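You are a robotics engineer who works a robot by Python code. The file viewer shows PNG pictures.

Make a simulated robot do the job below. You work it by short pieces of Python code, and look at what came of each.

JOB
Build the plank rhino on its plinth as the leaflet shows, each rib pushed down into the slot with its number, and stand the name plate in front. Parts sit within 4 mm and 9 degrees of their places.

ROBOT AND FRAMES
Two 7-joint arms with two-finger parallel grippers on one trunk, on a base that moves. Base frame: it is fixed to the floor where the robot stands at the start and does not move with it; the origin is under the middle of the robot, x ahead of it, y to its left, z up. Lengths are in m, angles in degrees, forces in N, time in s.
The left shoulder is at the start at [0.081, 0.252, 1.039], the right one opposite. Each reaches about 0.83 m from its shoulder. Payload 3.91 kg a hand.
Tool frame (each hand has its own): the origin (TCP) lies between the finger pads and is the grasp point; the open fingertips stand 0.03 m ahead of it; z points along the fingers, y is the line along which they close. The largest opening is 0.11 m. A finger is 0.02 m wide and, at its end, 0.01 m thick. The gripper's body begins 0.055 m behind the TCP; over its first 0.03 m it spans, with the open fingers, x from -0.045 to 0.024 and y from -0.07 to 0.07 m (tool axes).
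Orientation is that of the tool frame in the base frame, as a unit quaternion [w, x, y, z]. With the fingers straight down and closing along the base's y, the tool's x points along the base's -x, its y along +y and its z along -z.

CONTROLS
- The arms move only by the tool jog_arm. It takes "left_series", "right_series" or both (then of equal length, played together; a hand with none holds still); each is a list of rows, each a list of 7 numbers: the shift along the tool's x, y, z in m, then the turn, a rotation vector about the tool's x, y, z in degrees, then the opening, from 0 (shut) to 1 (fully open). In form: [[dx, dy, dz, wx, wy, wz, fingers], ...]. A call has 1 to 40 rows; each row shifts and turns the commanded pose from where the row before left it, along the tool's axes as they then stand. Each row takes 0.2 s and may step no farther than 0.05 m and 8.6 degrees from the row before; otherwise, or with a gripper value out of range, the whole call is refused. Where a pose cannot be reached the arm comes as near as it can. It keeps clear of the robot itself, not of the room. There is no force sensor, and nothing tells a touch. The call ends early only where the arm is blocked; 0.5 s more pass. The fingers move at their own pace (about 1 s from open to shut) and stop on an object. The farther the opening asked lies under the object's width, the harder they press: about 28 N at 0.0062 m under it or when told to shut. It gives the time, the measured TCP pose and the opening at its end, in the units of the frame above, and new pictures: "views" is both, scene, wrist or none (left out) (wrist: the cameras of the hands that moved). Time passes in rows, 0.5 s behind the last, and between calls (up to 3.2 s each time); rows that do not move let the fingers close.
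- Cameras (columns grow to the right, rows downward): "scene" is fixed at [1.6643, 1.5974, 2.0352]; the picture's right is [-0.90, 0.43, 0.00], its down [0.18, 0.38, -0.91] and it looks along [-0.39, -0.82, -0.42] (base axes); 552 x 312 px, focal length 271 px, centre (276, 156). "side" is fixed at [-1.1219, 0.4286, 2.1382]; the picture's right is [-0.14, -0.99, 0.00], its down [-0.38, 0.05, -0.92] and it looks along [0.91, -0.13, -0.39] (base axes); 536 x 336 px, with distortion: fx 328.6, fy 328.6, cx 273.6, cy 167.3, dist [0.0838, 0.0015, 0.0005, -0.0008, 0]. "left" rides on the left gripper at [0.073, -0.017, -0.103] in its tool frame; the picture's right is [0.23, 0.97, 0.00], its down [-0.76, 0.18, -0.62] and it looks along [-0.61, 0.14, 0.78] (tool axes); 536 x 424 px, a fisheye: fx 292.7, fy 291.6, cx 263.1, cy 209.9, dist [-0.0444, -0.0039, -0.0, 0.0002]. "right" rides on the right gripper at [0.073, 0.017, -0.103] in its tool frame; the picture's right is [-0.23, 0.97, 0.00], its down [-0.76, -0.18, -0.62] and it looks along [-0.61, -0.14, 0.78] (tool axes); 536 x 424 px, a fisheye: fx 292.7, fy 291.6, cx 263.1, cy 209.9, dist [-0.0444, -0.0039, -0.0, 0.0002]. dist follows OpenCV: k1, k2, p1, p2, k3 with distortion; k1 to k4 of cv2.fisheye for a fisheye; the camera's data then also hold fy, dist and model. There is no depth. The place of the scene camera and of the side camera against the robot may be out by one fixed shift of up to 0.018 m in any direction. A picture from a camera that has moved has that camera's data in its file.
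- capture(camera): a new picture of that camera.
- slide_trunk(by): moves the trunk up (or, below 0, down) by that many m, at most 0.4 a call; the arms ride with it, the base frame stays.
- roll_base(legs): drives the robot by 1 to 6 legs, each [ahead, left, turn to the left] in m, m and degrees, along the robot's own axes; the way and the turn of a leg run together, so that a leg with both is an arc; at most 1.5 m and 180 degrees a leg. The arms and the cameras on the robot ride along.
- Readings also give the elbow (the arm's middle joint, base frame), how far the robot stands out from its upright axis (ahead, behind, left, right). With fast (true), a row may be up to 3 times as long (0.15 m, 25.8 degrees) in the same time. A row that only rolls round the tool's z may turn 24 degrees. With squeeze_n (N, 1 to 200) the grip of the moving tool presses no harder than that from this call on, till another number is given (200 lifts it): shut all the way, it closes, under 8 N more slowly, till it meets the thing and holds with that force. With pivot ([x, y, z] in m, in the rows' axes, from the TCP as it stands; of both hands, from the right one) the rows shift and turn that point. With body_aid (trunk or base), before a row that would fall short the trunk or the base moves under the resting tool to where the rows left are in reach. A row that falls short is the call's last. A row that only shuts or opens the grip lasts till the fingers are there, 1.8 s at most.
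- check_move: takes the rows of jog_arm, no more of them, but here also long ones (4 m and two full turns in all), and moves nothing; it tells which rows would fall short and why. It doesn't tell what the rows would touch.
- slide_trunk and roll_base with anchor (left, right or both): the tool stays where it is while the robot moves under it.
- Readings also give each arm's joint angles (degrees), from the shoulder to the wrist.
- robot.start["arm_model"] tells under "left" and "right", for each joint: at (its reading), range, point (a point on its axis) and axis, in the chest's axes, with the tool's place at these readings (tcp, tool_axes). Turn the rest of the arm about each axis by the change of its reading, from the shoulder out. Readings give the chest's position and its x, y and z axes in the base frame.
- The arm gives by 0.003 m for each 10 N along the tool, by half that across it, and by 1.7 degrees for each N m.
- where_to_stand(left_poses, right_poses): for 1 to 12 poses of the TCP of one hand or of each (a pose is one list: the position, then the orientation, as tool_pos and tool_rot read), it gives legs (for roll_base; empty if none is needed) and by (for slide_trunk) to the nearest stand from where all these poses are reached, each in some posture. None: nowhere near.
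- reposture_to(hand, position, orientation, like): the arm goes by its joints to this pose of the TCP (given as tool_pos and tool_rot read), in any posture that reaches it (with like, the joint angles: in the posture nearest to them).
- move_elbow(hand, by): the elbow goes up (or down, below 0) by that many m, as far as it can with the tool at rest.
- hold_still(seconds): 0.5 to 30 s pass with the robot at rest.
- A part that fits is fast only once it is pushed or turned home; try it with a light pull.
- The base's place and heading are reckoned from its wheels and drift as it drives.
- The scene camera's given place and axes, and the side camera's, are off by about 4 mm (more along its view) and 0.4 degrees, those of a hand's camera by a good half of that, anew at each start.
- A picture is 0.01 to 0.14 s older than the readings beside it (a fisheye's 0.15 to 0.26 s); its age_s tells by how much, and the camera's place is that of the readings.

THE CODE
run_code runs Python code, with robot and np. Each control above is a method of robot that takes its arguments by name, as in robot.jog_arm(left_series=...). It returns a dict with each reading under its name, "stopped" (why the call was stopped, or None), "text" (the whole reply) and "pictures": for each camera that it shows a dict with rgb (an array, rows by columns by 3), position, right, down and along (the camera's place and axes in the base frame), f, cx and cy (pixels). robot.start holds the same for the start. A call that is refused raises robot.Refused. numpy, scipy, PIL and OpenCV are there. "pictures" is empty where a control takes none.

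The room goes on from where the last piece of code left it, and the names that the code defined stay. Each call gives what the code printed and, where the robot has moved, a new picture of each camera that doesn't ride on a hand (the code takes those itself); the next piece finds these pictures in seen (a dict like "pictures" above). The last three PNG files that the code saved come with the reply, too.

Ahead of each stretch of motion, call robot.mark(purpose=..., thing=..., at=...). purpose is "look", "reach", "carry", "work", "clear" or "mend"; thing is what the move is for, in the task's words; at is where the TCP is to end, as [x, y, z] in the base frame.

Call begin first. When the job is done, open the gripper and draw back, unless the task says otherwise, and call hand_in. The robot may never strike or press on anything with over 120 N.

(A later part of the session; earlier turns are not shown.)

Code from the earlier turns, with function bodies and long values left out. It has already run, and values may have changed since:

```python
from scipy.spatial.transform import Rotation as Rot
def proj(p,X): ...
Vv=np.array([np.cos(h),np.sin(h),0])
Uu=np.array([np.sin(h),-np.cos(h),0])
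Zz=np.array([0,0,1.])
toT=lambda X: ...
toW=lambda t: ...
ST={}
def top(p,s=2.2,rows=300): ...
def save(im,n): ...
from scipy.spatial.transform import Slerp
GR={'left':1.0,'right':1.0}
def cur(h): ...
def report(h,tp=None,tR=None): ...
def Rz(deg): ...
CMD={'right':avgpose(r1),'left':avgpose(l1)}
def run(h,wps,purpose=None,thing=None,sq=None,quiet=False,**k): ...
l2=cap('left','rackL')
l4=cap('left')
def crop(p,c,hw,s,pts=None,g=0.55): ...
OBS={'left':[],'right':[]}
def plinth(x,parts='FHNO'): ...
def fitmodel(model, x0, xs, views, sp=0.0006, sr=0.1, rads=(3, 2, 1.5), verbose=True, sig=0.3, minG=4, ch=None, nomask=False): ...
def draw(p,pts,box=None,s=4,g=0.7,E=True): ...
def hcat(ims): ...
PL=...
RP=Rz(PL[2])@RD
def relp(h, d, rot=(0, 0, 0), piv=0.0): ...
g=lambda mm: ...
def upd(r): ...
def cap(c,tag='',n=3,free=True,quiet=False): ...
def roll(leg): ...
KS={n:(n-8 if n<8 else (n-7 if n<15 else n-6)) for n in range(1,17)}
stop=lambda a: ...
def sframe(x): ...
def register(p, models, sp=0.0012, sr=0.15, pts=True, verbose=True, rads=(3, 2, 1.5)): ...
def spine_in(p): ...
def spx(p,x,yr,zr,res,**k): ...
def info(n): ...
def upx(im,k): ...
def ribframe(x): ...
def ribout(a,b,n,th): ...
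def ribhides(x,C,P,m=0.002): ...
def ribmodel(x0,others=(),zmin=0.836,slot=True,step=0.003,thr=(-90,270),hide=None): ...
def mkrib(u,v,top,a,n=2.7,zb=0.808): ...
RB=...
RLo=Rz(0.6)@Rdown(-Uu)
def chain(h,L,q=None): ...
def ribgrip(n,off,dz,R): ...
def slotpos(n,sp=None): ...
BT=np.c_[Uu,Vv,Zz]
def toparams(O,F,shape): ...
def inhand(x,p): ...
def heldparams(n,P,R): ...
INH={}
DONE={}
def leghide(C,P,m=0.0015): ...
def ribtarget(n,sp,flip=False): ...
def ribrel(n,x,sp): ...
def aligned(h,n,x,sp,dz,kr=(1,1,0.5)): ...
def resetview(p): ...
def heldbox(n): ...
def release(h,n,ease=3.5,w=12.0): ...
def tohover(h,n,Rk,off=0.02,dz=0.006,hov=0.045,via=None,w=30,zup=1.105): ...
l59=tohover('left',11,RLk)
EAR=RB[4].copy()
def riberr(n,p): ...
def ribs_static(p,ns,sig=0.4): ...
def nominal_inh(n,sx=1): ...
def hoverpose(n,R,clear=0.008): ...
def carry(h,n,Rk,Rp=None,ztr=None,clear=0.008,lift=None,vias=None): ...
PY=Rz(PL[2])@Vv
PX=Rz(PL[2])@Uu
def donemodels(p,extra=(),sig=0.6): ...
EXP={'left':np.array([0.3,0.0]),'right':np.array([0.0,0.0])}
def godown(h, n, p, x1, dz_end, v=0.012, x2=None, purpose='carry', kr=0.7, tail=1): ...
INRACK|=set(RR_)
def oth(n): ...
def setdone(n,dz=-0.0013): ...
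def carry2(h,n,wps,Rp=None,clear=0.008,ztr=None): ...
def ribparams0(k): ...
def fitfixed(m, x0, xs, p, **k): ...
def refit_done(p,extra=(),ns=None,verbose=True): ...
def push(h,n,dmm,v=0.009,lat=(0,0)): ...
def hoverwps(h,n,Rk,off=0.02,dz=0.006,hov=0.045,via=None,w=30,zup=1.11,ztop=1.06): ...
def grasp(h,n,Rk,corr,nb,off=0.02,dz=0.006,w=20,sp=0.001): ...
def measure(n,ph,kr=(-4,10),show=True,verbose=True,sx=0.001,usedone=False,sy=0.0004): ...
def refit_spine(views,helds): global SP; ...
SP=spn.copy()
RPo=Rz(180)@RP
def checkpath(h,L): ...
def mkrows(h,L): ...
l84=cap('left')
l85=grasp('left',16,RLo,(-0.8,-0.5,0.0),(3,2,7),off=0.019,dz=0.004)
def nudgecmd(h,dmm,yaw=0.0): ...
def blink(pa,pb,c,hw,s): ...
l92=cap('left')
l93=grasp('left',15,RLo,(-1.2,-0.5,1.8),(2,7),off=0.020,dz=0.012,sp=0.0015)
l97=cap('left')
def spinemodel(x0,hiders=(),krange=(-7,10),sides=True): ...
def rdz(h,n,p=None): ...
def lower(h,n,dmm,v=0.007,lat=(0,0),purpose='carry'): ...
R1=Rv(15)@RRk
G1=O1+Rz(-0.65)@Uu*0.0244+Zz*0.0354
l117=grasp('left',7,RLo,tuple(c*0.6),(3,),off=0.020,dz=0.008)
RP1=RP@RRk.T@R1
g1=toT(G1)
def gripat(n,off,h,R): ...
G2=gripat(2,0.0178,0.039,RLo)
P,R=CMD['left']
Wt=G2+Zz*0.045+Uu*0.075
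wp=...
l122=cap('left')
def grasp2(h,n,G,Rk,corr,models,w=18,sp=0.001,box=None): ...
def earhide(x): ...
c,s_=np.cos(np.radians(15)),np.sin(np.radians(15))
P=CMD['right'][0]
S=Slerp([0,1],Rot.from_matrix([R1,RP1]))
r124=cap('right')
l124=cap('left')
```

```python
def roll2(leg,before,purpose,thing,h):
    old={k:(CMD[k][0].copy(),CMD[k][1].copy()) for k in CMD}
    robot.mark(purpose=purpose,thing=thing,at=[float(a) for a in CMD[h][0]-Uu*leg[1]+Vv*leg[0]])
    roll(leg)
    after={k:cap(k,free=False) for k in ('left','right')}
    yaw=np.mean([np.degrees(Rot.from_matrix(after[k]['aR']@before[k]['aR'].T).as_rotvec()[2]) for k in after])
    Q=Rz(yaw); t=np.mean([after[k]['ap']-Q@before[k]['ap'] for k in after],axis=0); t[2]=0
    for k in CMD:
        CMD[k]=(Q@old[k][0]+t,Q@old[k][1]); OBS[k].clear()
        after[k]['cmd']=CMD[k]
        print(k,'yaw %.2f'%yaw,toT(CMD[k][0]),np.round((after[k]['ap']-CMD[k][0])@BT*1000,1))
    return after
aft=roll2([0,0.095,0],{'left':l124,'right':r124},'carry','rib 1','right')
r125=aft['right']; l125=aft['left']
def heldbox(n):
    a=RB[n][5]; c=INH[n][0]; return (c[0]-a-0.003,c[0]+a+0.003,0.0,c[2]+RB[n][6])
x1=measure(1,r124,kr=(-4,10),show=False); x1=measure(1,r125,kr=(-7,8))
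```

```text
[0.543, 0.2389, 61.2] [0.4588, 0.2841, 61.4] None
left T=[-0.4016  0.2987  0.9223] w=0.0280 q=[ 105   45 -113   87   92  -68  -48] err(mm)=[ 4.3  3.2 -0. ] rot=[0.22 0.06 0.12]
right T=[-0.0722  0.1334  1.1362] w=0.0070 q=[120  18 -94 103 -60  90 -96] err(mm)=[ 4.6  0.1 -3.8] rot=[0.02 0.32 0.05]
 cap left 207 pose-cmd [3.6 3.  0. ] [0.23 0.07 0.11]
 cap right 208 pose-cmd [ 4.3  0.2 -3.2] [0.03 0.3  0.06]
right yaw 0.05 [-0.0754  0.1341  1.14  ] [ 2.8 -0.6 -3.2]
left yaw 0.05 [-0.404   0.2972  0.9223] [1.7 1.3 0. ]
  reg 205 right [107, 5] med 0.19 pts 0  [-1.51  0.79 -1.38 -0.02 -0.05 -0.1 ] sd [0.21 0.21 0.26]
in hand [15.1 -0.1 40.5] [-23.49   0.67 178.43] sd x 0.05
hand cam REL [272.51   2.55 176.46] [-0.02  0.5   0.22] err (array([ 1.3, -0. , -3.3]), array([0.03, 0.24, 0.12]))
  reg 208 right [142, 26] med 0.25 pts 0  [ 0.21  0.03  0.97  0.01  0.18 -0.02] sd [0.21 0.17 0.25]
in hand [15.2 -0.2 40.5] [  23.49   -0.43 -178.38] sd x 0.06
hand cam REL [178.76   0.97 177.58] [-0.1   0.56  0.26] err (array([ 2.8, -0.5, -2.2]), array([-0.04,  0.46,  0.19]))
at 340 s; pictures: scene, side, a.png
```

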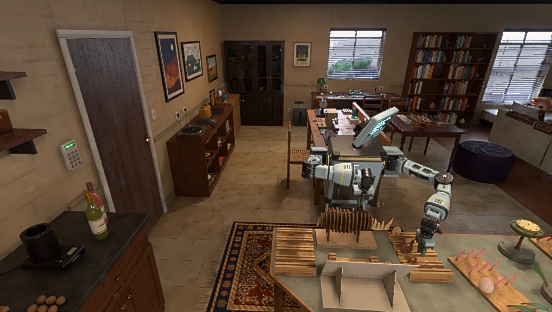

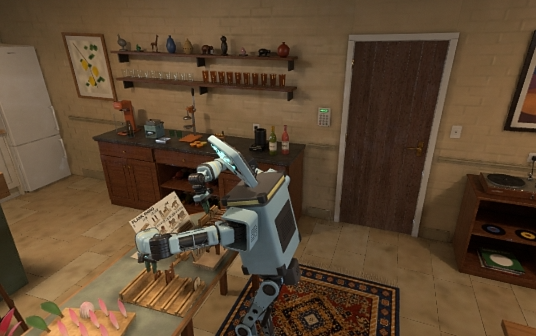

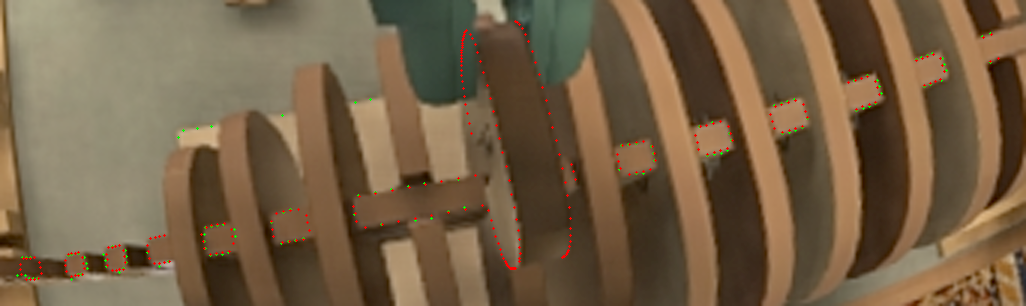

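```python
HEAD=np.array([(-186,822),(-192,835),(-198,855),(-204,880),(-205.5,921),(-171,859),(-167.6,858.5),(-165.4,853),(-165.4,837),(-156.6,837),(-156.6,858),(-154.3,864),(-153,901),(-144.5,877),(-144.5,866),(-142.4,861),(-142.4,841),(-133.6,841),(-133.6,864),(-131,871.5),(-119.4,881),(-119.4,850),(-110.6,850),(-110.6,880),(-108,888),(-96.4,901),(-96.4,862.5),(-87.6,862.5),(-87.6,902),(-85,910),(-73.4,919),(-73.4,876),(-64.6,876),(-64.6,820),(-130,815)],float)
HP=np.c_[HEAD[:,0],HEAD[:,1]-880]/1000
def inpoly2(poly,q):
    x,y=q[:,0][:,None],q[:,1][:,None]; a=poly; b=np.roll(poly,-1,0)
    c=((a[:,1]>y)!=(b[:,1]>y))&(x<(b[:,0]-a[:,0])*(y-a[:,1])/(b[:,1]-a[:,1]+1e-12)+a[:,0])
    return c.sum(1)%2==1
def headmodel(x0,hiders=()):
    cache={}; L=[];T=[];N=[];K=[]
    for i in range(4,30):
        a,b=HP[i],HP[i+1]; d=b-a; l=np.linalg.norm(d); d=d/l; n=np.array([-d[1],0,d[0]])
        if l>0.006:
            for t in np.arange(0.002,l-0.0015,0.0025):
                q=a+d*t
                for y in (-0.004,0.004): L.append([q[0],y,q[1]]);T.append([d[0],0,d[1]]);N.append([n,n]);K.append(0)
        e=HP[i]-HP[i-1]; e/=np.linalg.norm(e); n0=np.array([-e[1],0,e[0]])
        if abs(e[0]*d[1]-e[1]*d[0])>0.6 or e@d<0:
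            for y in (-0.002,0,0.002): L.append([a[0],y,a[1]]);T.append([0,1,0]);N.append([n0,n]);K.append(1)
    L=np.array(L);T=np.array(T,float);N=np.array(N);K=np.array(K)
    def m(x,p):
        O,F=sframe(x); P=O+L@F.T
        if id(p) not in cache:
            C=p['position']; c=(C-O)@F; d=c-L; d/=np.linalg.norm(d,axis=1,keepdims=True)
            f0=(N[:,0]*d).sum(1); f1=(N[:,1]*d).sum(1); near=(L[:,1]*(c[1]-L[:,1])>0)
            dist=np.linalg.norm(c-L,axis=1)
            keep=np.where(K==0,(f0>0.15)|(near&(np.abs(d[:,1])>0.2)),np.maximum(f0,f1)>0.2)
            for t in np.arange(0.0015,0.08,0.001):
                q=L+d*t; keep&=~((np.abs(q[:,1])<0.0038)&inpoly2(HP,q[:,[0,2]]))
            for h in hiders: keep&=~ribhides(h,C,P)
            for n in DONE: keep&=~(np.abs(L[:,0]-0.023*KS[n])<0.0052)
            cache[id(p)]=keep
        k=cache[id(p)]; return P[k],(T@F.T)[k],None
    return m
def measureh(n,ph,show=True,sx=0.001,sy=0.0004,sroll=0.0,sp=0.002,sz_=0.0003):
    hid=list(DONE.values())
    resetview(ph); xh=heldparams(n,ph['P'],ph['R'])
    m=ribmodel(xh,(),zmin=0,slot=False,step=0.0015,hide=(earhide(xh) if n==4 else None))
    r=fitmodel(m,xh,np.array([sy,sx,0.2,0.2,sz_,0,0,0,sroll]),[ph],sp=1e-5,sr=1e-3,verbose=False)
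    ih=inhand(r[0],ph)
    ph['held']=heldbox(n)
    sm=spinemodel(SP,hid+[xh],krange=(-3,5)); hm=headmodel(SP,hid+[xh])
    pl=plinth(PL,'O'); k=~leghide(ph['position'],pl[0])
    for x in hid+[xh]: k&=~ribhides(x,ph['position'],pl[0])
    L=[hm(SP,ph)+(0.4,False),sm(SP,ph)+(0.7,False),tuple(a[k] for a in pl)+(1.2,False)]
    register(ph,[l for l in L if len(l[0])>2],pts=False,sp=sp,sr=0.12,rads=(3,2,1.5))
    ph.pop('held')
    x1=toparams(ph['P']+ph['R']@ih[0],ph['R']@ih[1],RB[n][5:8])
    d1,e1=ribrel(n,x1,SP); print('in hand',np.round(ih[0]*1000,1),'sd x %.2f'%(r[1][1]*1000)); print('hand cam REL',d1.round(2),e1.round(2),'err',riberr(n,ph))
    if show:
        save(draw(ph,np.concatenate([m(x1,ph)[0],hm(SP,ph)[0],sm(SP,ph)[0]]),s=3.5),'a')
        c=proj(ph,ribframe(x1)[0])[0]
        save(crop(ph,(c[0],c[1]-10),56,8,pts=proj(ph,np.r_[m(x1,ph)[0],hm(SP,ph)[0]])),'c')
    return x1
nudgecmd('right',(1.0,0,-2.0))
H=slotpos(1)+Zz*(0.989+0.008+0.027-0.925)-RP1@INH[1][0]; print(toT(H))
run('right',[(toW([-0.19,toT(H)[1],1.135]),RP1,0.0,0.04),(np.r_[H[:2],1.10],RP1,0.0,0.02),(H,RP1,0.0)],'carry','rib 1',v=0.025,tail=2)
r126=cap('right'); x1=measureh(1,r126)
```

```text
[-0.2516  0.1348  1.0592]
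right T=[-0.252   0.1357  1.0589] w=0.0070 q=[112 -13 -98  73 -65  85 -97] err(mm)=[-0.4  0.9 -0.3] rot=[0.02 0.32 0.25]
 cap right 209 pose-cmd [ 0.5  0.9 -0.4] [-0.01  0.26  0.2 ]
  reg 209 right [138, 23, 31] med 0.17 pts 0  [ 0.67 -0.4   2.22  0.02 -0.05 -0.04] sd [0.16 0.12 0.35]
in hand [15.3 -0.2 40.5] sd x 0.07
hand cam REL [  0.86   0.53 100.8 ] [-0.02  0.35  0.06] err (array([1.2, 0.9, 1.8]), array([0.03, 0.22, 0.16]))
Traceback (most recent call last):
  File "code209", line 56, in <module>
    r126=cap('right'); x1=measureh(1,r126)
                          ~~~~~~~~^^^^^^^^
  File "code209", line 51, in measureh
    save(crop(ph,(c[0],c[1]-10),56,8,pts=proj(ph,np.r_[m(x1,ph)[0],hm(SP,ph)[0]])),'c')
                  ~^^^
IndexError: invalid index to scalar variable.
at 342 s; pictures: scene, side, a.png
```

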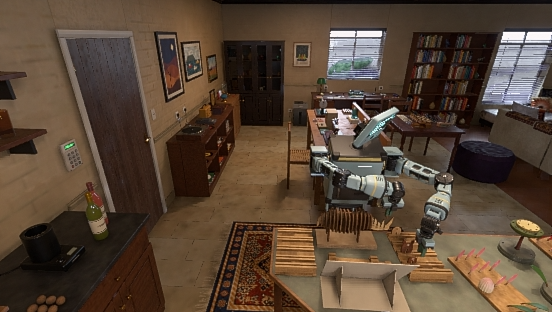

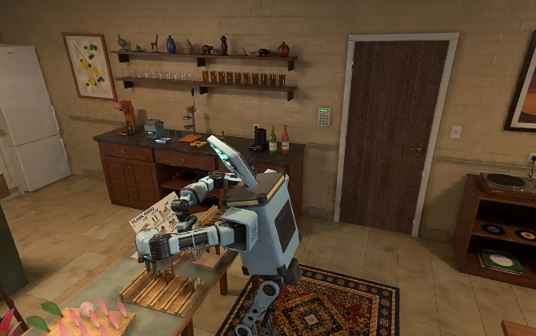

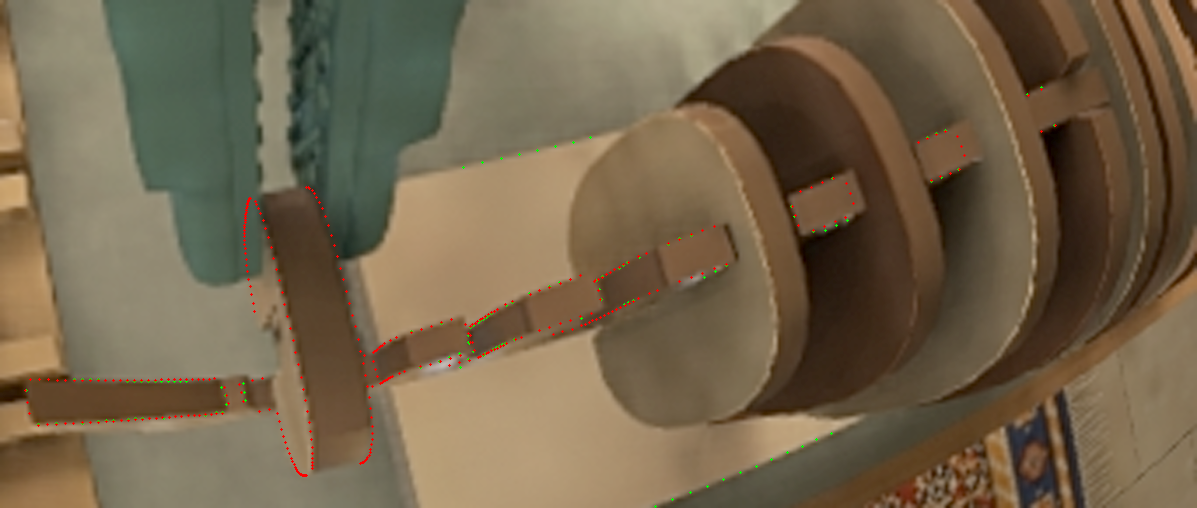

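```python
def showh(n,ph,x1,hw=50,s=9):
    m=ribmodel(x1,(),zmin=0,slot=False,step=0.002,hide=(earhide(x1) if n==4 else None)); hm=headmodel(SP,list(DONE.values())+[x1])
    c=np.ravel(proj(ph,ribframe(x1)[0]))
    save(crop(ph,(c[0],c[1]-5),hw,s,pts=proj(ph,np.r_[m(x1,ph)[0],hm(SP,ph)[0]])),'c')
_mh=measureh
def measureh(n,ph,show=True,**k):
    x1=_mh(n,ph,show=False,**k)
    if show: showh(n,ph,x1)
    return x1
x1=measureh(1,r126,show=False)
EXP['right']=np.array([0.7,1.0])
godown('right',1,r126,x1,0.033,v=0.010,tail=2)
r127=cap('right'); x1=measureh(1,r127); print(rdz('right',1,r127)); save(top(r127,2.0,260),'a')
```

```text
reg 209 right [138, 23, 31] med 0.17 pts 0  [ 0.67 -0.4   2.22  0.02 -0.05 -0.04] sd [0.16 0.12 0.35]
in hand [15.3 -0.2 40.5] sd x 0.07
hand cam REL [  0.86   0.53 100.8 ] [-0.02  0.35  0.06] err (array([1.2, 0.9, 1.8]), array([0.03, 0.22, 0.16]))
corr [-0.36 -0.63] from dz 99.0
right T=[-0.251   0.1334  0.9941] w=0.0070 q=[ 106  -13 -103   72  -68   80  -98] err(mm)=[ 1.1 -0.8  0.9] rot=[0.   0.56 0.27]
 cap right 210 pose-cmd [ 1.4 -0.4  1.2] [-0.02  0.55  0.26]
  reg 210 right [159, 19, 35] med 0.21 pts 0  [ 0.85 -0.53  1.81  0.05  0.04 -0.15] sd [0.07 0.05 0.21]
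in hand [14.7 -0.2 40.4] sd x 0.31
hand cam REL [ 1.46 -0.84 36.01] [-0.03  0.24  0.26] err (array([ 2.1, -0.5,  3. ]), array([0.01, 0.61, 0.11]))
29.0
at 345 s; pictures: scene, side, c.png, a.png
```

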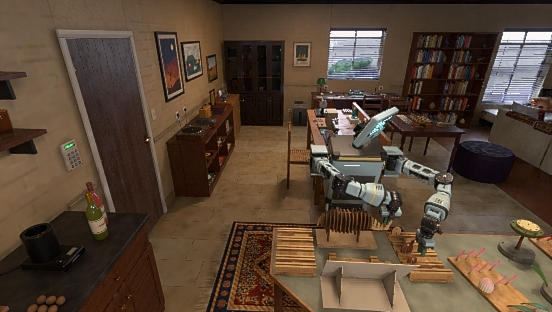

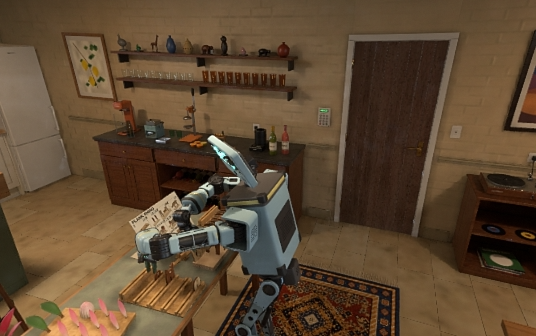

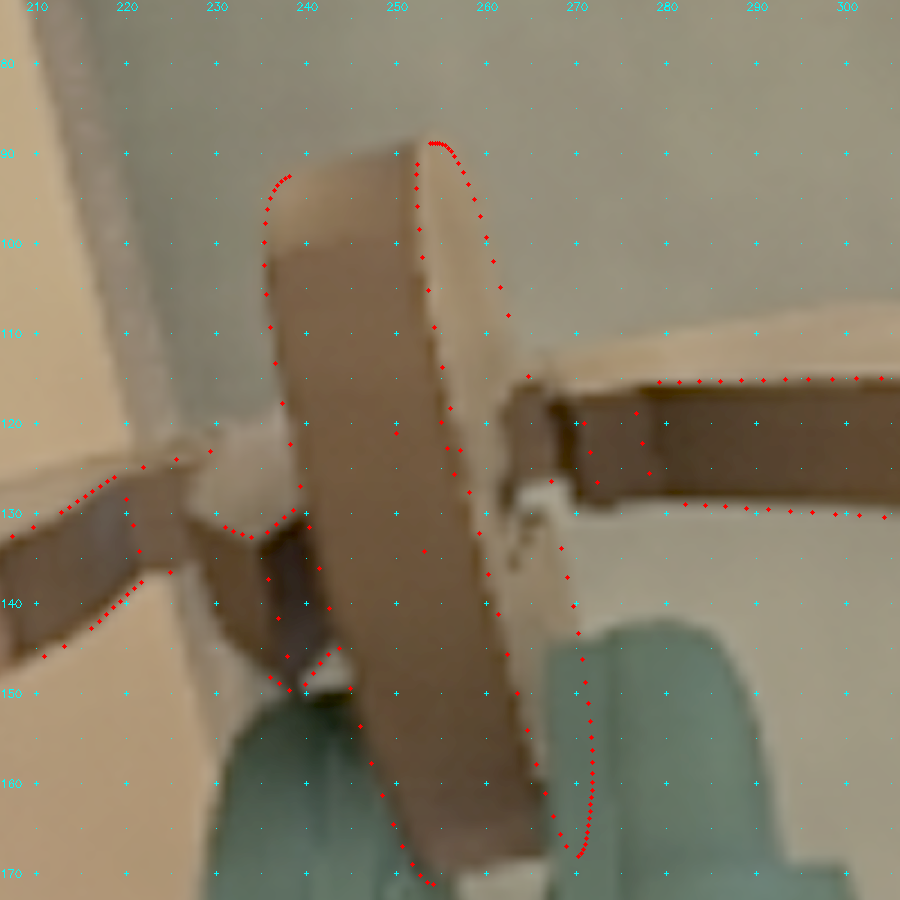

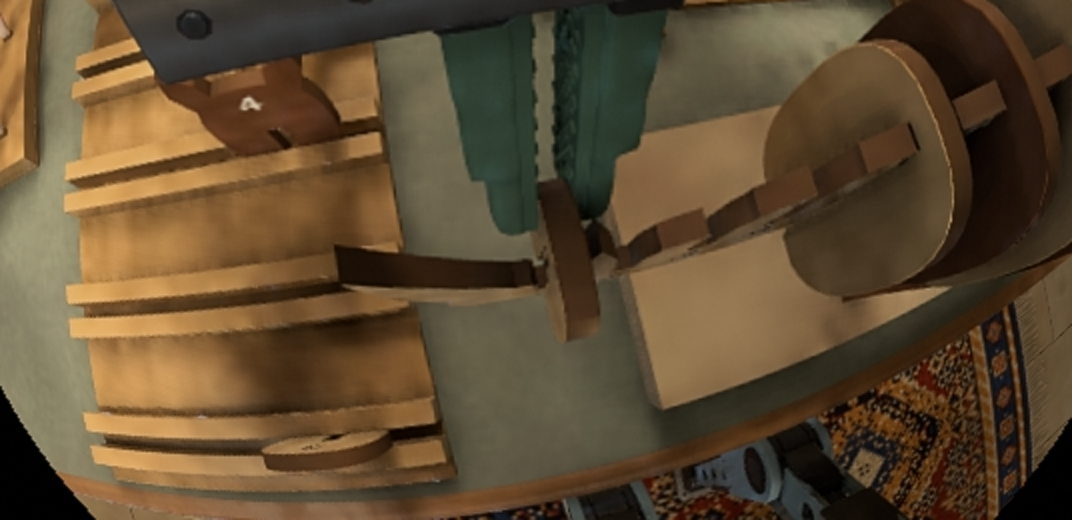

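```python
def rdz(h,n,p=None):
    P,R=(cur(h) if p is None else (p['ap'],p['aR']))
    return round(((P+R@INH[n][0])[2]-slotpos(n)[2])*1000,1)
INH[1][0][0]=0.0152
r128=lower('right',1,11.0,lat=(-1.4,1.2),v=0.004)
x1=measureh(1,r128,sx=0.0002)
```

```text
right T=[-0.2529  0.1347  0.9814] w=0.0070 q=[ 105  -14 -104   71  -69   79  -98] err(mm)=[ 0.7 -0.7 -0.8] rot=[0.04 0.41 0.29]
 cap right 211 pose-cmd [ 1.5 -1.5 -0.1] [-0.01  0.42  0.3 ]
reading dz 21.3 22.0
  reg 211 right [163, 9, 36] med 0.20 pts 0  [ 1.02 -0.02  3.17 -0.03  0.07 -0.16] sd [0.06 0.04 0.19]
in hand [15.3 -0.3 40.6] sd x 0.08
hand cam REL [ 0.19 -0.85 25.08] [-0.11  0.04  0.13] err (array([ 2.1, -1.1,  3.1]), array([-0.07,  0.47,  0.14]))
at 346 s; pictures: scene, side, c.png
```

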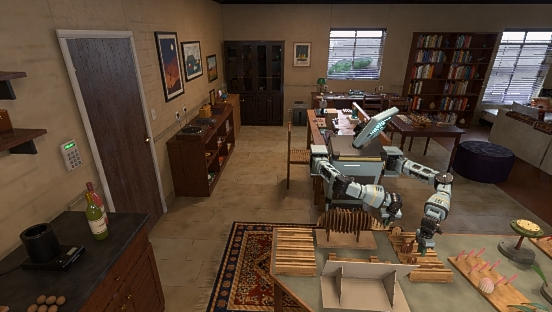

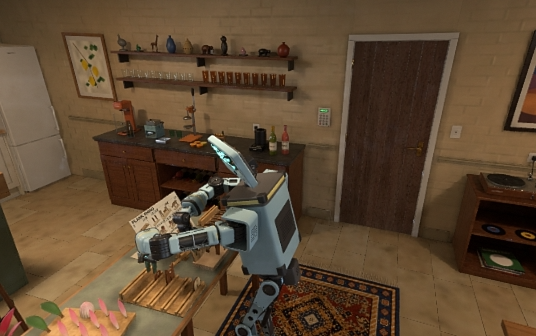

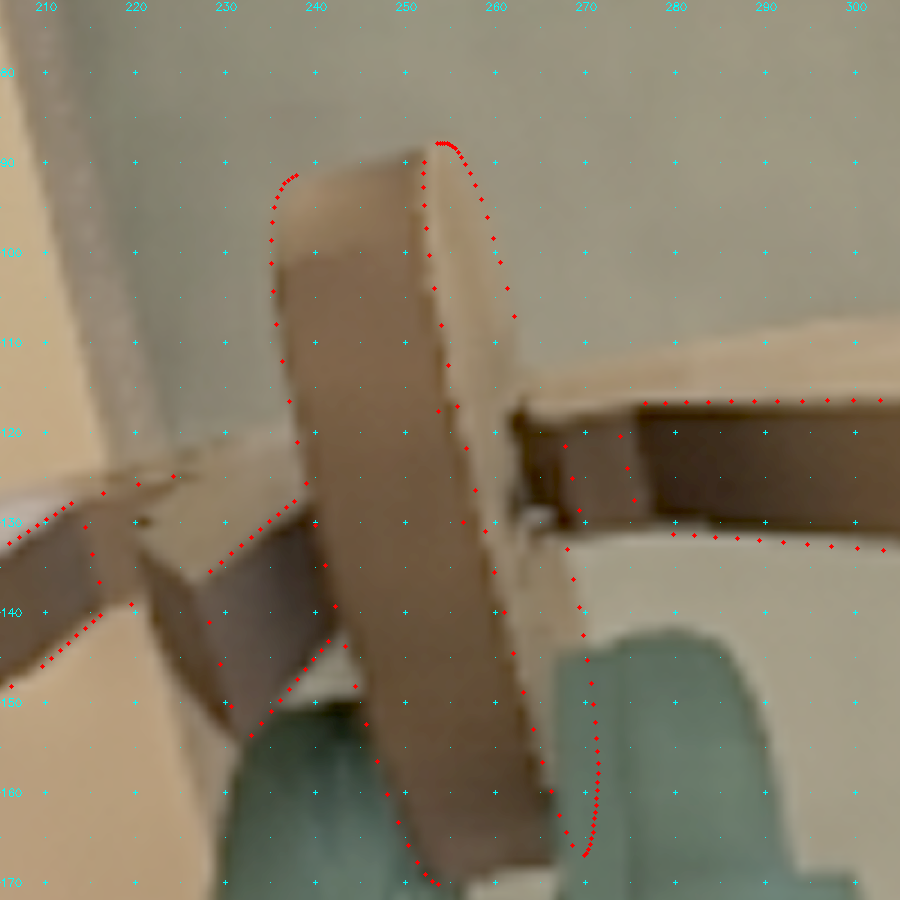

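```python
A,R=relp('right',(-0.1,0.6,-23.5))[:2]
run('right',[(relp('right',(-0.1,0.6,-3))[0],R,0.0,0.002),(A,R,0.0)],'work','rib 1',v=0.005,tail=2)
r129=cap('right',free=False); print(rdz('right',1),rdz('right',1,r129))
x1=measureh(1,r129,sx=0.0002); save(top(r129,2.0,260),'a')
```

```text
right T=[-0.2525  0.1351  0.9596] w=0.0070 q=[ 103  -15 -105   69  -70   78  -99] err(mm)=[ 1.1 -0.9  0.9] rot=[0.04 0.41 0.29]
 cap right 212 pose-cmd [ 1.2 -1.3  0.7] [0.01 0.39 0.29]
-0.5 -0.8
  reg 212 right [150, 2, 38] med 0.22 pts 0  [ 0.89 -0.49  2.01  0.09  0.1  -0.08] sd [0.05 0.03 0.14]
in hand [14.9 -0.3 40.4] sd x 0.10
hand cam REL [ 0.02 -0.07  1.14] [-0.    0.09  0.27] err (array([ 2. , -1.3,  2.7]), array([0.04, 0.52, 0.21]))
at 348 s; pictures: scene, side, c.png, a.png
```

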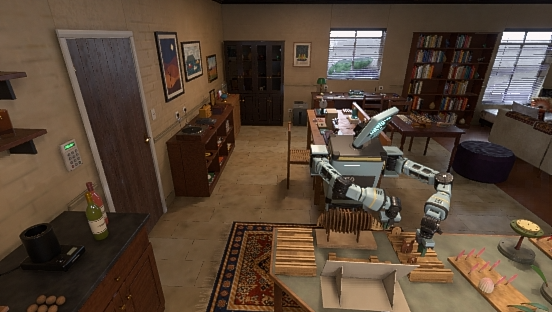

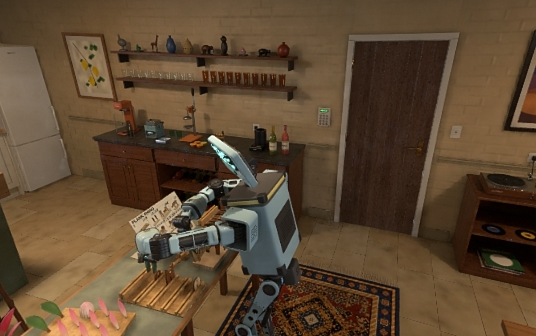

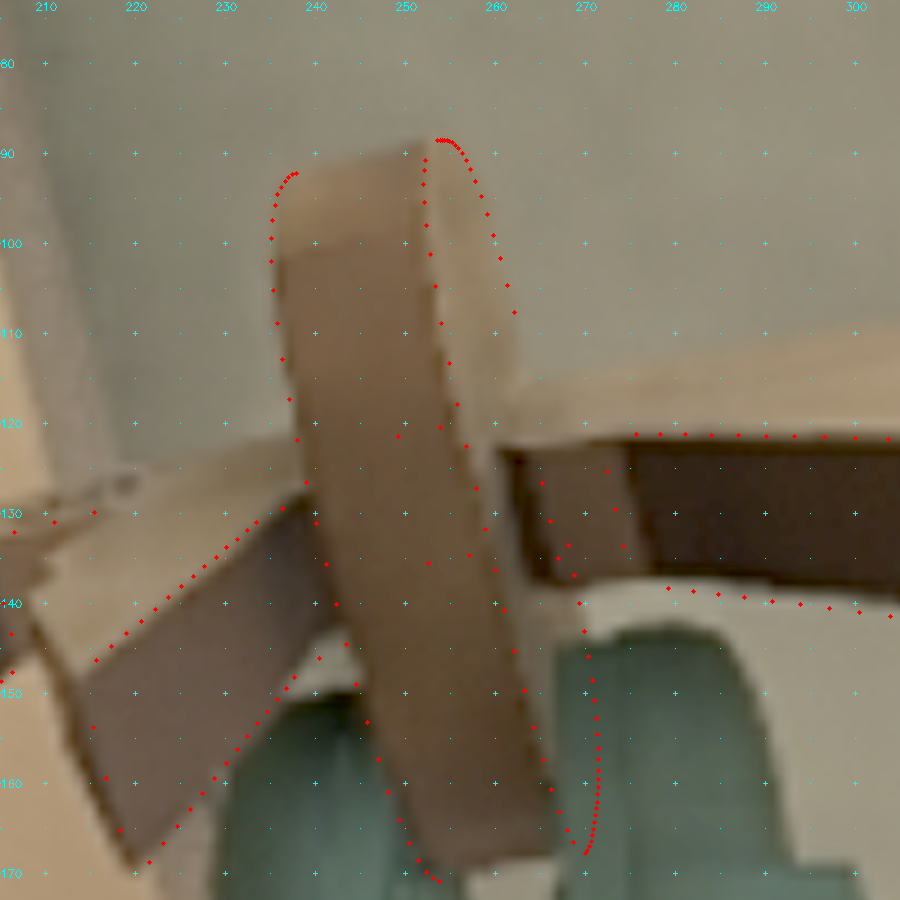

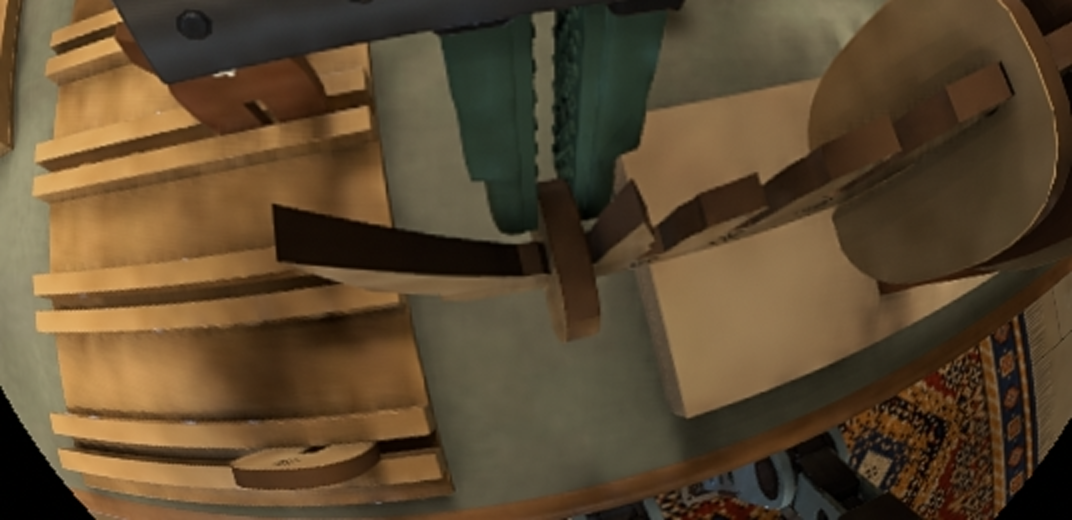

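```python
def openonly(h,n,w):
    robot.mark(purpose='clear',thing='rib %d'%n,at=[float(a) for a in CMD[h][0]])
    upd(robot.jog_arm(**{h+'_series':[[0,0,0,0,0,0,g(w)]]})); GR[h]=g(w); report(h)
openonly('right',1,13.0)
r130=cap('right',free=False)
c=np.ravel(proj(r130,slotpos(1)))
save(hcat([crop(r129,(252,128),48,6),crop(r130,(252,128),48,6)]),'a')
for p in (r129,r130):
    resetview(p); x0=heldparams(1,p['P'],p['R']); m=ribmodel(x0,(),zmin=0,slot=False,step=0.0015)
    r=fitfixed(m,x0,np.array([0.001,0.0006,3,1,0.003,0,0,0,0.5]),p,verbose=False); print(np.round(inhand(r[0],p)[0]*1000,1),np.round(r[1][4]*1000,2),np.round(r[0][[2,3,8]],1))
```

```text
right T=[-0.2522  0.1341  0.9581] w=0.0128 q=[ 103  -15 -106   69  -71   78 -100]
 cap right 213 pose-cmd [ 0.9 -1.6 -0.7] [-0.01  0.45  0.27]
[14.6 -0.4 41.5] 0.94 [89.7  0.1 -0.1]
[15.8 -0.1 37.3] 1.65 [94.4  1.6  0. ]
at 349 s; pictures: scene, side, a.png
```

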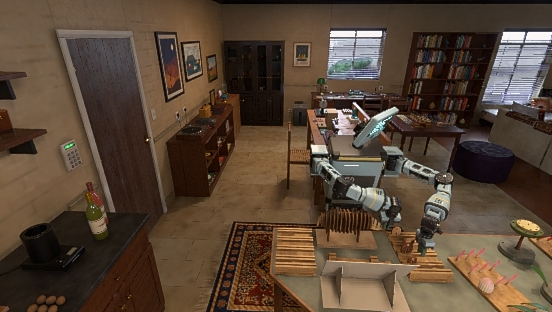

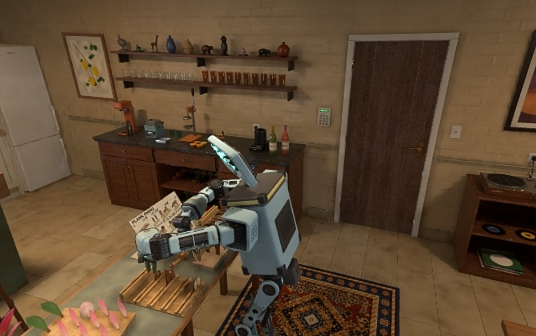

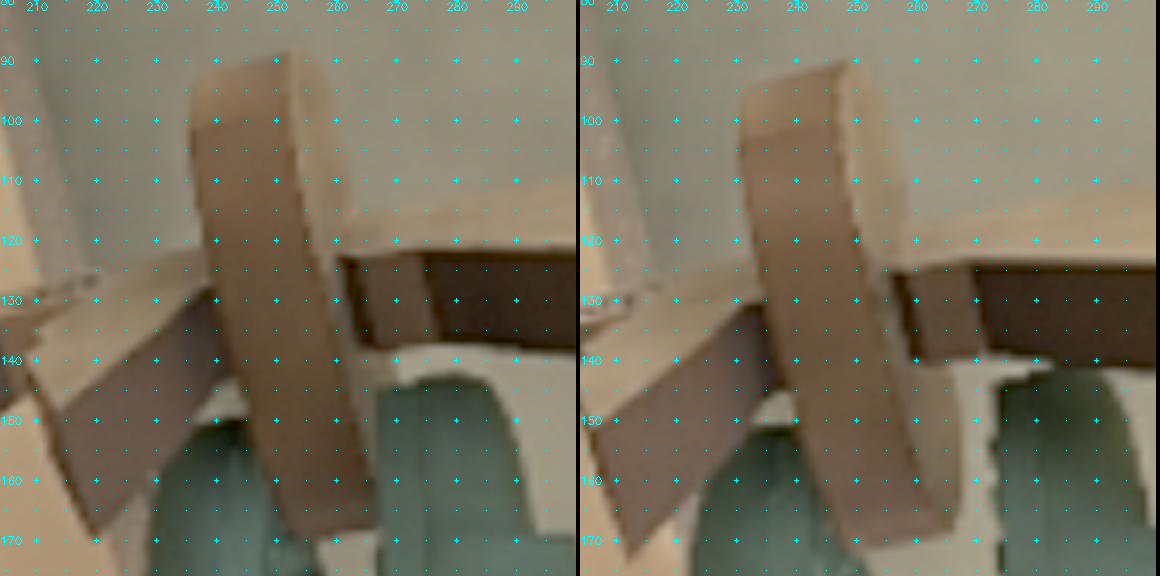

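```python
setdone(1,0.0005)
P,R=CMD['right']
A=P+PX*0.0015+PY*0.001
run('right',[(A,R,g(20))],'clear','rib 1',nmin=1)
wp=[(A-R[:,2]*0.06,R,g(20),0.02),(toW([-0.245,0.15,1.11]),R,g(20),0.035),(toW([-0.08,0.13,1.135]),Slerp([0,1],Rot.from_matrix([R,RP]))(0.5).as_matrix(),g(30),0.08),(toW([0.21,0.105,1.135]),RP,1.0)]
run('right',wp,'clear','rib 1',tail=2)
r131=cap('right'); l131=cap('left')
save(top(r131,2.0,260),'a'); save(top(l131,2.0,260),'b')
```

```text
right T=[-0.25    0.1369  0.9579] w=0.0197 q=[ 103  -14 -105   70  -71   78 -100] err(mm)=[ 2.1 -0.1 -0.8] rot=[0.02 0.55 0.21]
right T=[0.2103 0.1047 1.1329] w=0.1099 q=[ 127   72  -97  132  -75   96 -120] err(mm)=[ 0.3 -0.3 -2.1] rot=[-0.12  0.47  0.22]
 cap right 214 pose-cmd [ 1.  -0.3 -2.8] [-0.15  0.48  0.21]
 cap left 215 pose-cmd [1.3 1.2 0.1] [0.24 0.   0.25]
at 353 s; pictures: scene, side, a.png, b.png
```

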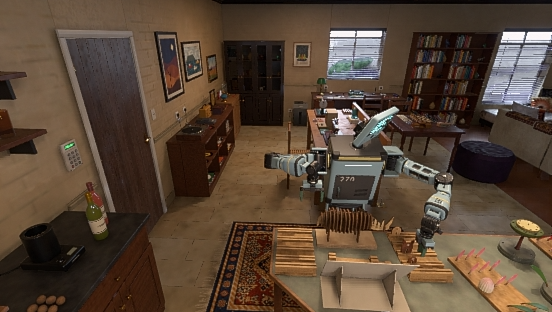

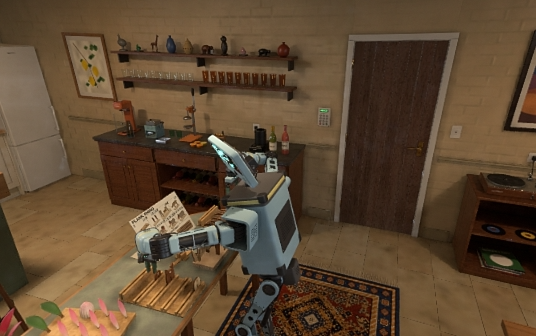

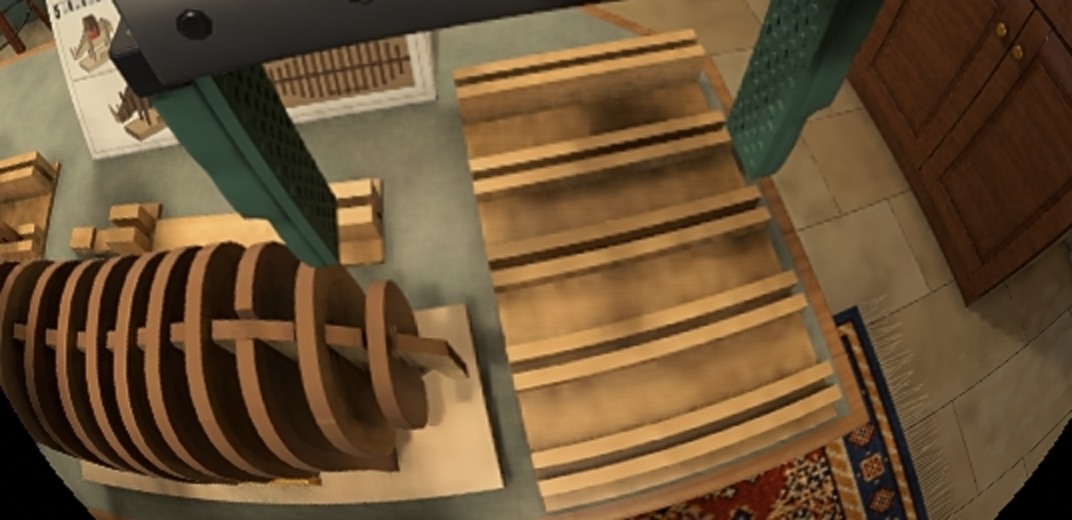

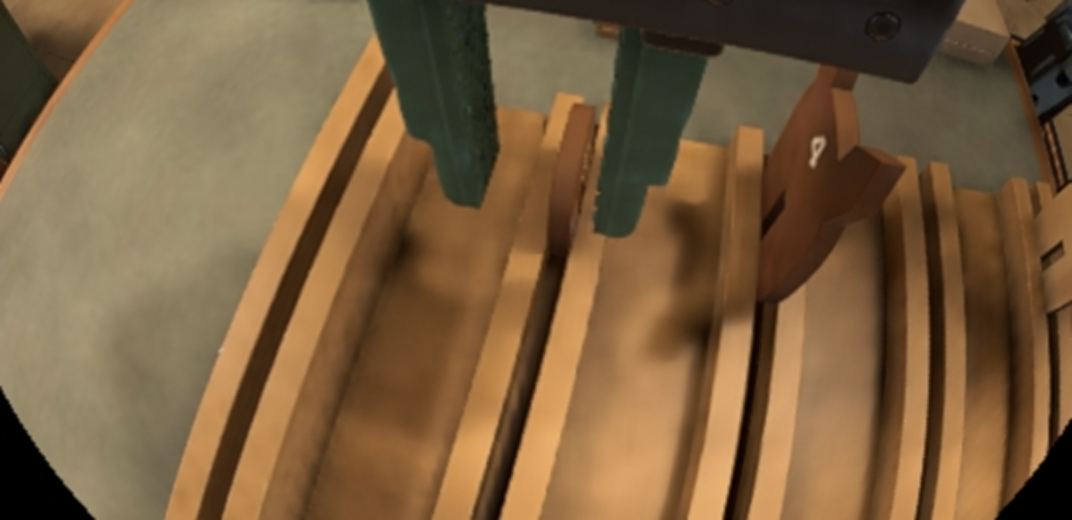

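```python
INRACK.add(4); EAR[:2]=RB[4][:2]; EAR[4]=0.8528; EAR[6]=0.074; EAR[5]=0.034
def ribs_static(p,ns,sig=0.4):
    L=[]
    for n in ns:
        o=[RB[k] for k in INRACK if k!=n]+([EAR] if n!=4 and 4 in INRACK else [])
        mm=ribmodel(RB[n],o,zmin=0.834,step=0.002,hide=earhide(RB[n]) if n==4 else None)(RB[n],p)
        if len(mm[0])>3: L.append(mm+(sig,False))
    return L
for n,V in ((2,[l2,l84,l92,l93,l122,l131]),(3,[l4,l59,l84,l85,l97,l117])):
    for p in V:
        if p in (l122,l131) if False else False: pass
    m=ribmodel(RB[n],[EAR,RB[4]],zmin=0.834,step=0.0015)
    m4=ribmodel(RB[4],[],zmin=0.834,step=0.002,hide=earhide(RB[4]))
    mm=lambda x,p:(np.r_[m(x,p)[0],m4(RB[4],p)[0]],np.r_[m(x,p)[1],m4(RB[4],p)[1]],None)
    r=fitmodel(mm,RB[n],np.array([0.002,0.002,0.3,0.5,0.002,0.002,0.002,0.02,0]),V,rads=(3,2,1.5),sp=0.001,sr=0.12,verbose=False)
    print(n,np.round(r[0]-RB[n],4),np.round(r[0],4)); RB[n]=r[0]
resetview(l131); register(l131,ribs_static(l131,(2,4,3)),pts=False,sp=0.002,sr=0.15,rads=(4,3,2,1.5))
c=(l131['P']-CMD['left'][0])@BT*1000; print(c.round(1))
G2=gripat(2,0.0178,0.039,RLo)
l132=grasp2('left',2,G2,RLo,tuple(c*0.6),lambda p:ribs_static(p,(4,3),sig=0.6))
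```

```text
2 [-0.0003 -0.0001 -0.0401  0.1809 -0.0025 -0.0007  0.0014 -0.0045  0.    ] [-0.366   0.2975  0.5935  0.401   0.8358  0.0237  0.0324  2.7878  0.    ]
3 [ 0.0009 -0.0015  0.1471 -0.1943 -0.0018  0.0002  0.0006 -0.0124  0.    ] [-0.3629  0.051   0.8816  0.5188  0.8432  0.028   0.0392  2.7893  0.    ]
  reg 215 left [2, 77, 16] med 0.09 pts 0  [ 0.41  0.45 -0.12 -0.05  0.12 -0.02] sd [0.2  0.22 0.45]
[ 1.4  1.8 -0.1]
left T=[-0.3825  0.2975  0.8752] w=0.0068 q=[  99   41 -113   83   90  -64  -46] err(mm)=[2.2 1.3 0.3] rot=[ 0.03 -0.11  0.43]
 cap left 216 pose-cmd [1.4 2.1 0.1] [-0.02 -0.04  0.34]
  reg 216 left [54, 0] med 0.12 pts 0  [-0.12 -0.6  -0.15 -0.01  0.03 -0.  ] sd [0.13 0.31 0.62]
P [-0.3831  0.2977  0.8748] plan [-0.3838  0.2973  0.8748]
  view 216 left 0 / 113  [0. 0. 0. 0. 0. 0.]
shift [0. 0. 0. 0. 0.] INH [-17.1  -0.5  39. ] [[-1.    -0.006 -0.   ]
 [-0.006  1.    -0.008]
 [ 0.    -0.008 -1.   ]]
at 356 s; pictures: scene, side, b.png
```

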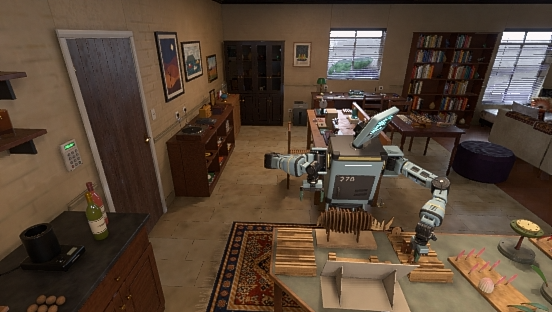

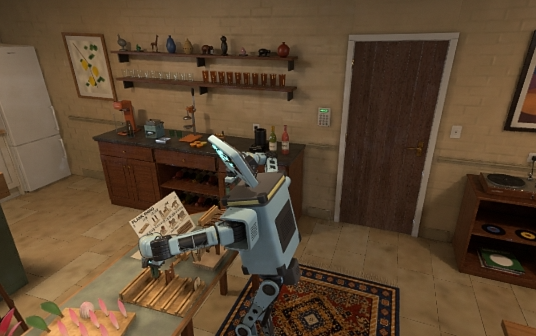

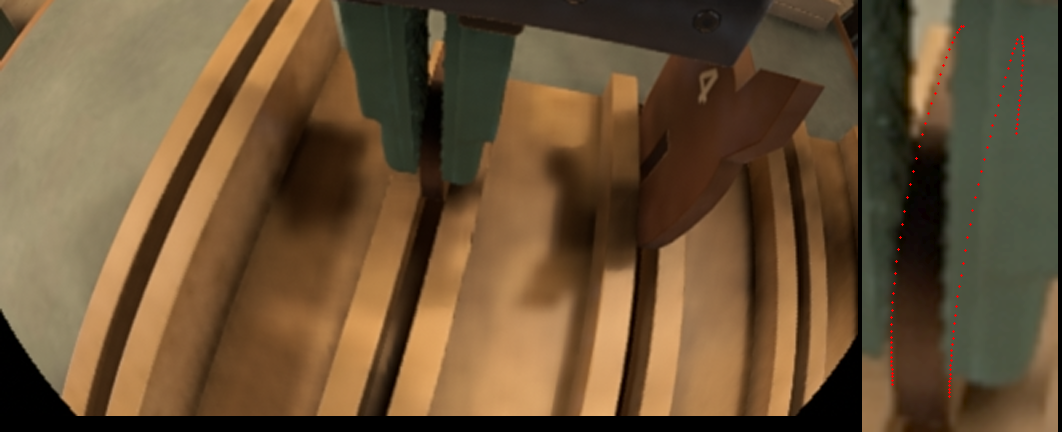

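```python
RB[2][4]=0.837; RB[2][6]=0.0312
INH[2]=(np.array([-0.0171,-0.0003,0.0378]),np.diag([1.,-1,-1]))
H=slotpos(2)+Zz*(0.989+0.008+0.0312-slotpos(2)[2])-RPo@INH[2][0]; print(toT(H))
P=CMD['left'][0]
run('left',[(np.r_[P[:2],1.03],RLo,0.0,0.05),(toW([-0.31,0.225,1.10]),Rz(-45)@RLo,0.0,0.07),(np.r_[H[:2],1.105],RPo,0.0,0.025),(H,RPo,0.0)],'carry','rib 2',v=0.035,tail=2)
l133=cap('left'); x1=measureh(2,l133,sx=0.0001); save(top(l133,2.0,260),'a')
```

```text
[-0.2278  0.1267  1.066 ]
left T=[-0.2267  0.1265  1.0683] w=0.0068 q=[ 118   37 -100  126   98  -82  -93] err(mm)=[ 1.1 -0.2  2.3] rot=[ 0.2  -0.12  0.38]
 cap left 217 pose-cmd [0.7 0.6 1.5] [ 0.21 -0.08  0.33]
  reg 217 left [189, 30, 64] med 0.40 pts 0  [ 1.4  -0.93  0.91 -0.15  0.29 -0.01] sd [0.16 0.19 0.34]
in hand [-17.1  -0.3  37.8] sd x 0.10
hand cam REL [  2.36   0.54 101.58] [-0.11  0.12  0.41] err (array([2.4, 0.4, 2.4]), array([-0.05,  0.1 ,  0.32]))
at 360 s; pictures: scene, side, c.png, a.png
```

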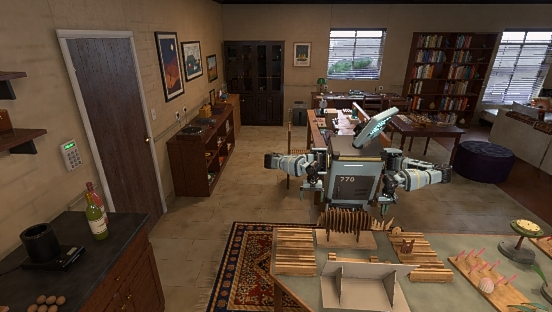

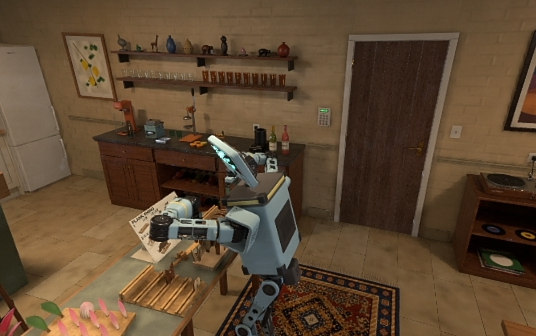

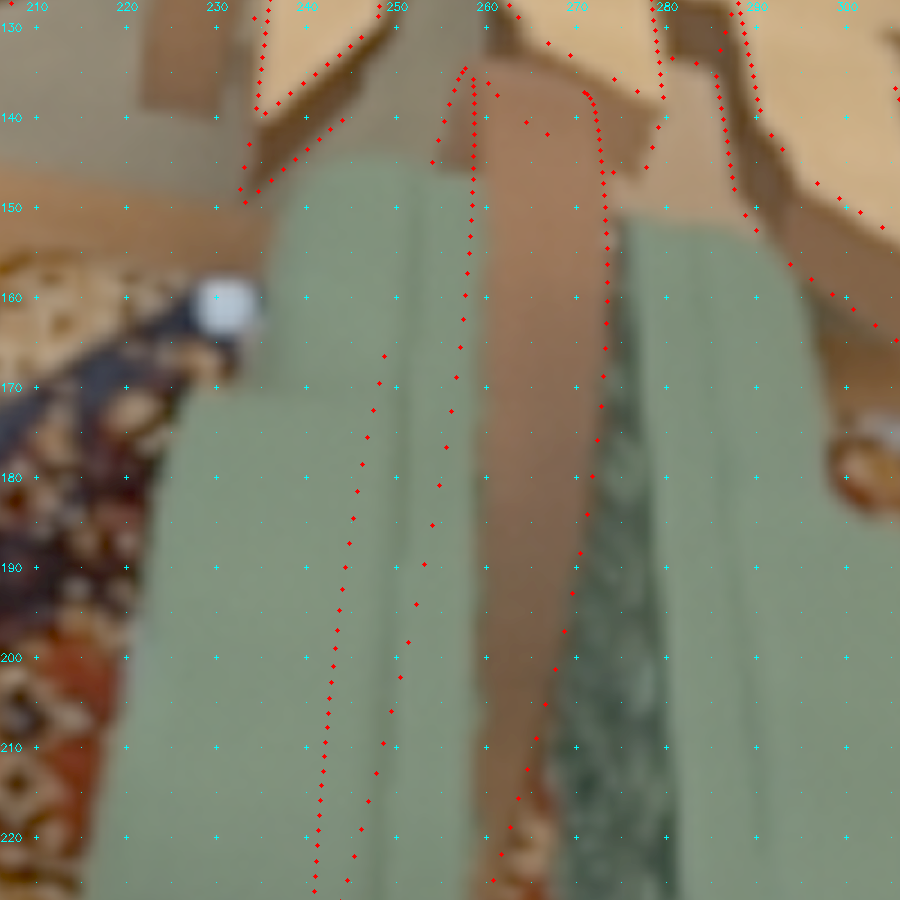

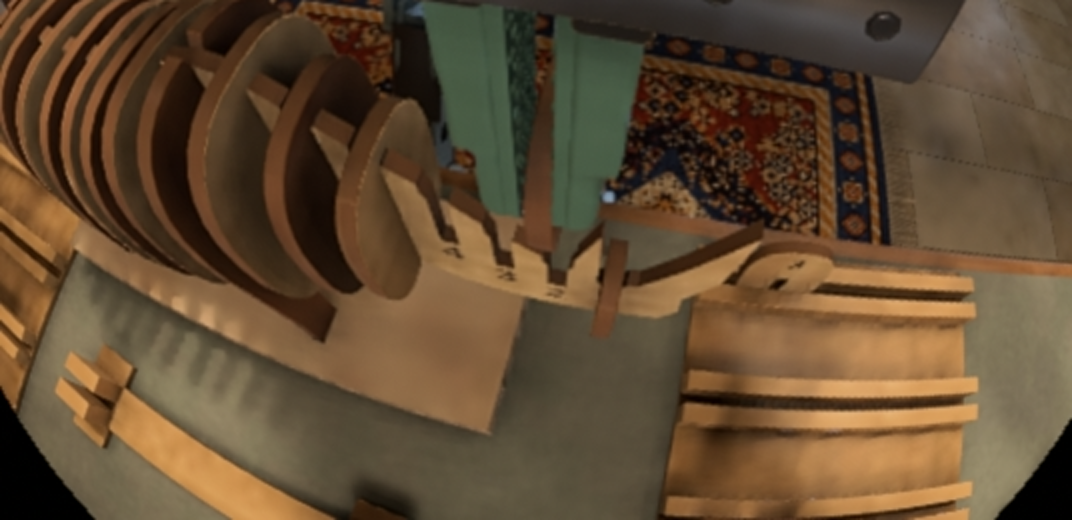

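```python
RB[2][5]=0.0242; INH[2][0][0]=-0.0166
x1=measureh(2,l133,sx=0.0001,show=False)
EXP['left']=np.array([2.1,0.7])
godown('left',2,l133,x1,0.037,v=0.010,tail=2)
l134=cap('left'); x1=measureh(2,l134,sx=0.0001); print(rdz('left',2,l134)); save(top(l134,2.0,260),'a')
```

```text
reg 217 left [187, 30, 64] med 0.40 pts 0  [ 1.38 -0.94  0.85 -0.15  0.28 -0.01] sd [0.16 0.19 0.34]
in hand [-16.5   0.   38. ] sd x 0.09
hand cam REL [  2.68   1.1  101.33] [-0.1   0.11  0.39] err (array([2.4, 0.4, 2.4]), array([-0.05,  0.09,  0.33]))
corr [-2.38 -1.4 ] from dz 98.9
left T=[-0.2282  0.127   1.0035] w=0.0068 q=[ 112   37 -106  126   88  -77  -91] err(mm)=[ 2.   1.6 -0.6] rot=[ 0.12 -0.04  0.64]
 cap left 218 pose-cmd [ 1.3  2.2 -1.3] [0.12 0.   0.56]
  reg 218 left [82, 0, 40] med 0.38 pts 0  [ 0.68 -0.3   1.71 -0.11  0.   -0.28] sd [0.09 0.12 0.2 ]
in hand [-16.7  -0.2  37.6] sd x 0.09
hand cam REL [-0.22  1.47 37.89] [ 0.04 -0.16  0.23] err (array([2.1, 2.3, 0.4]), array([ 0.02, -0.05,  0.28]))
36.0
at 362 s; pictures: scene, side, c.png, a.png
```

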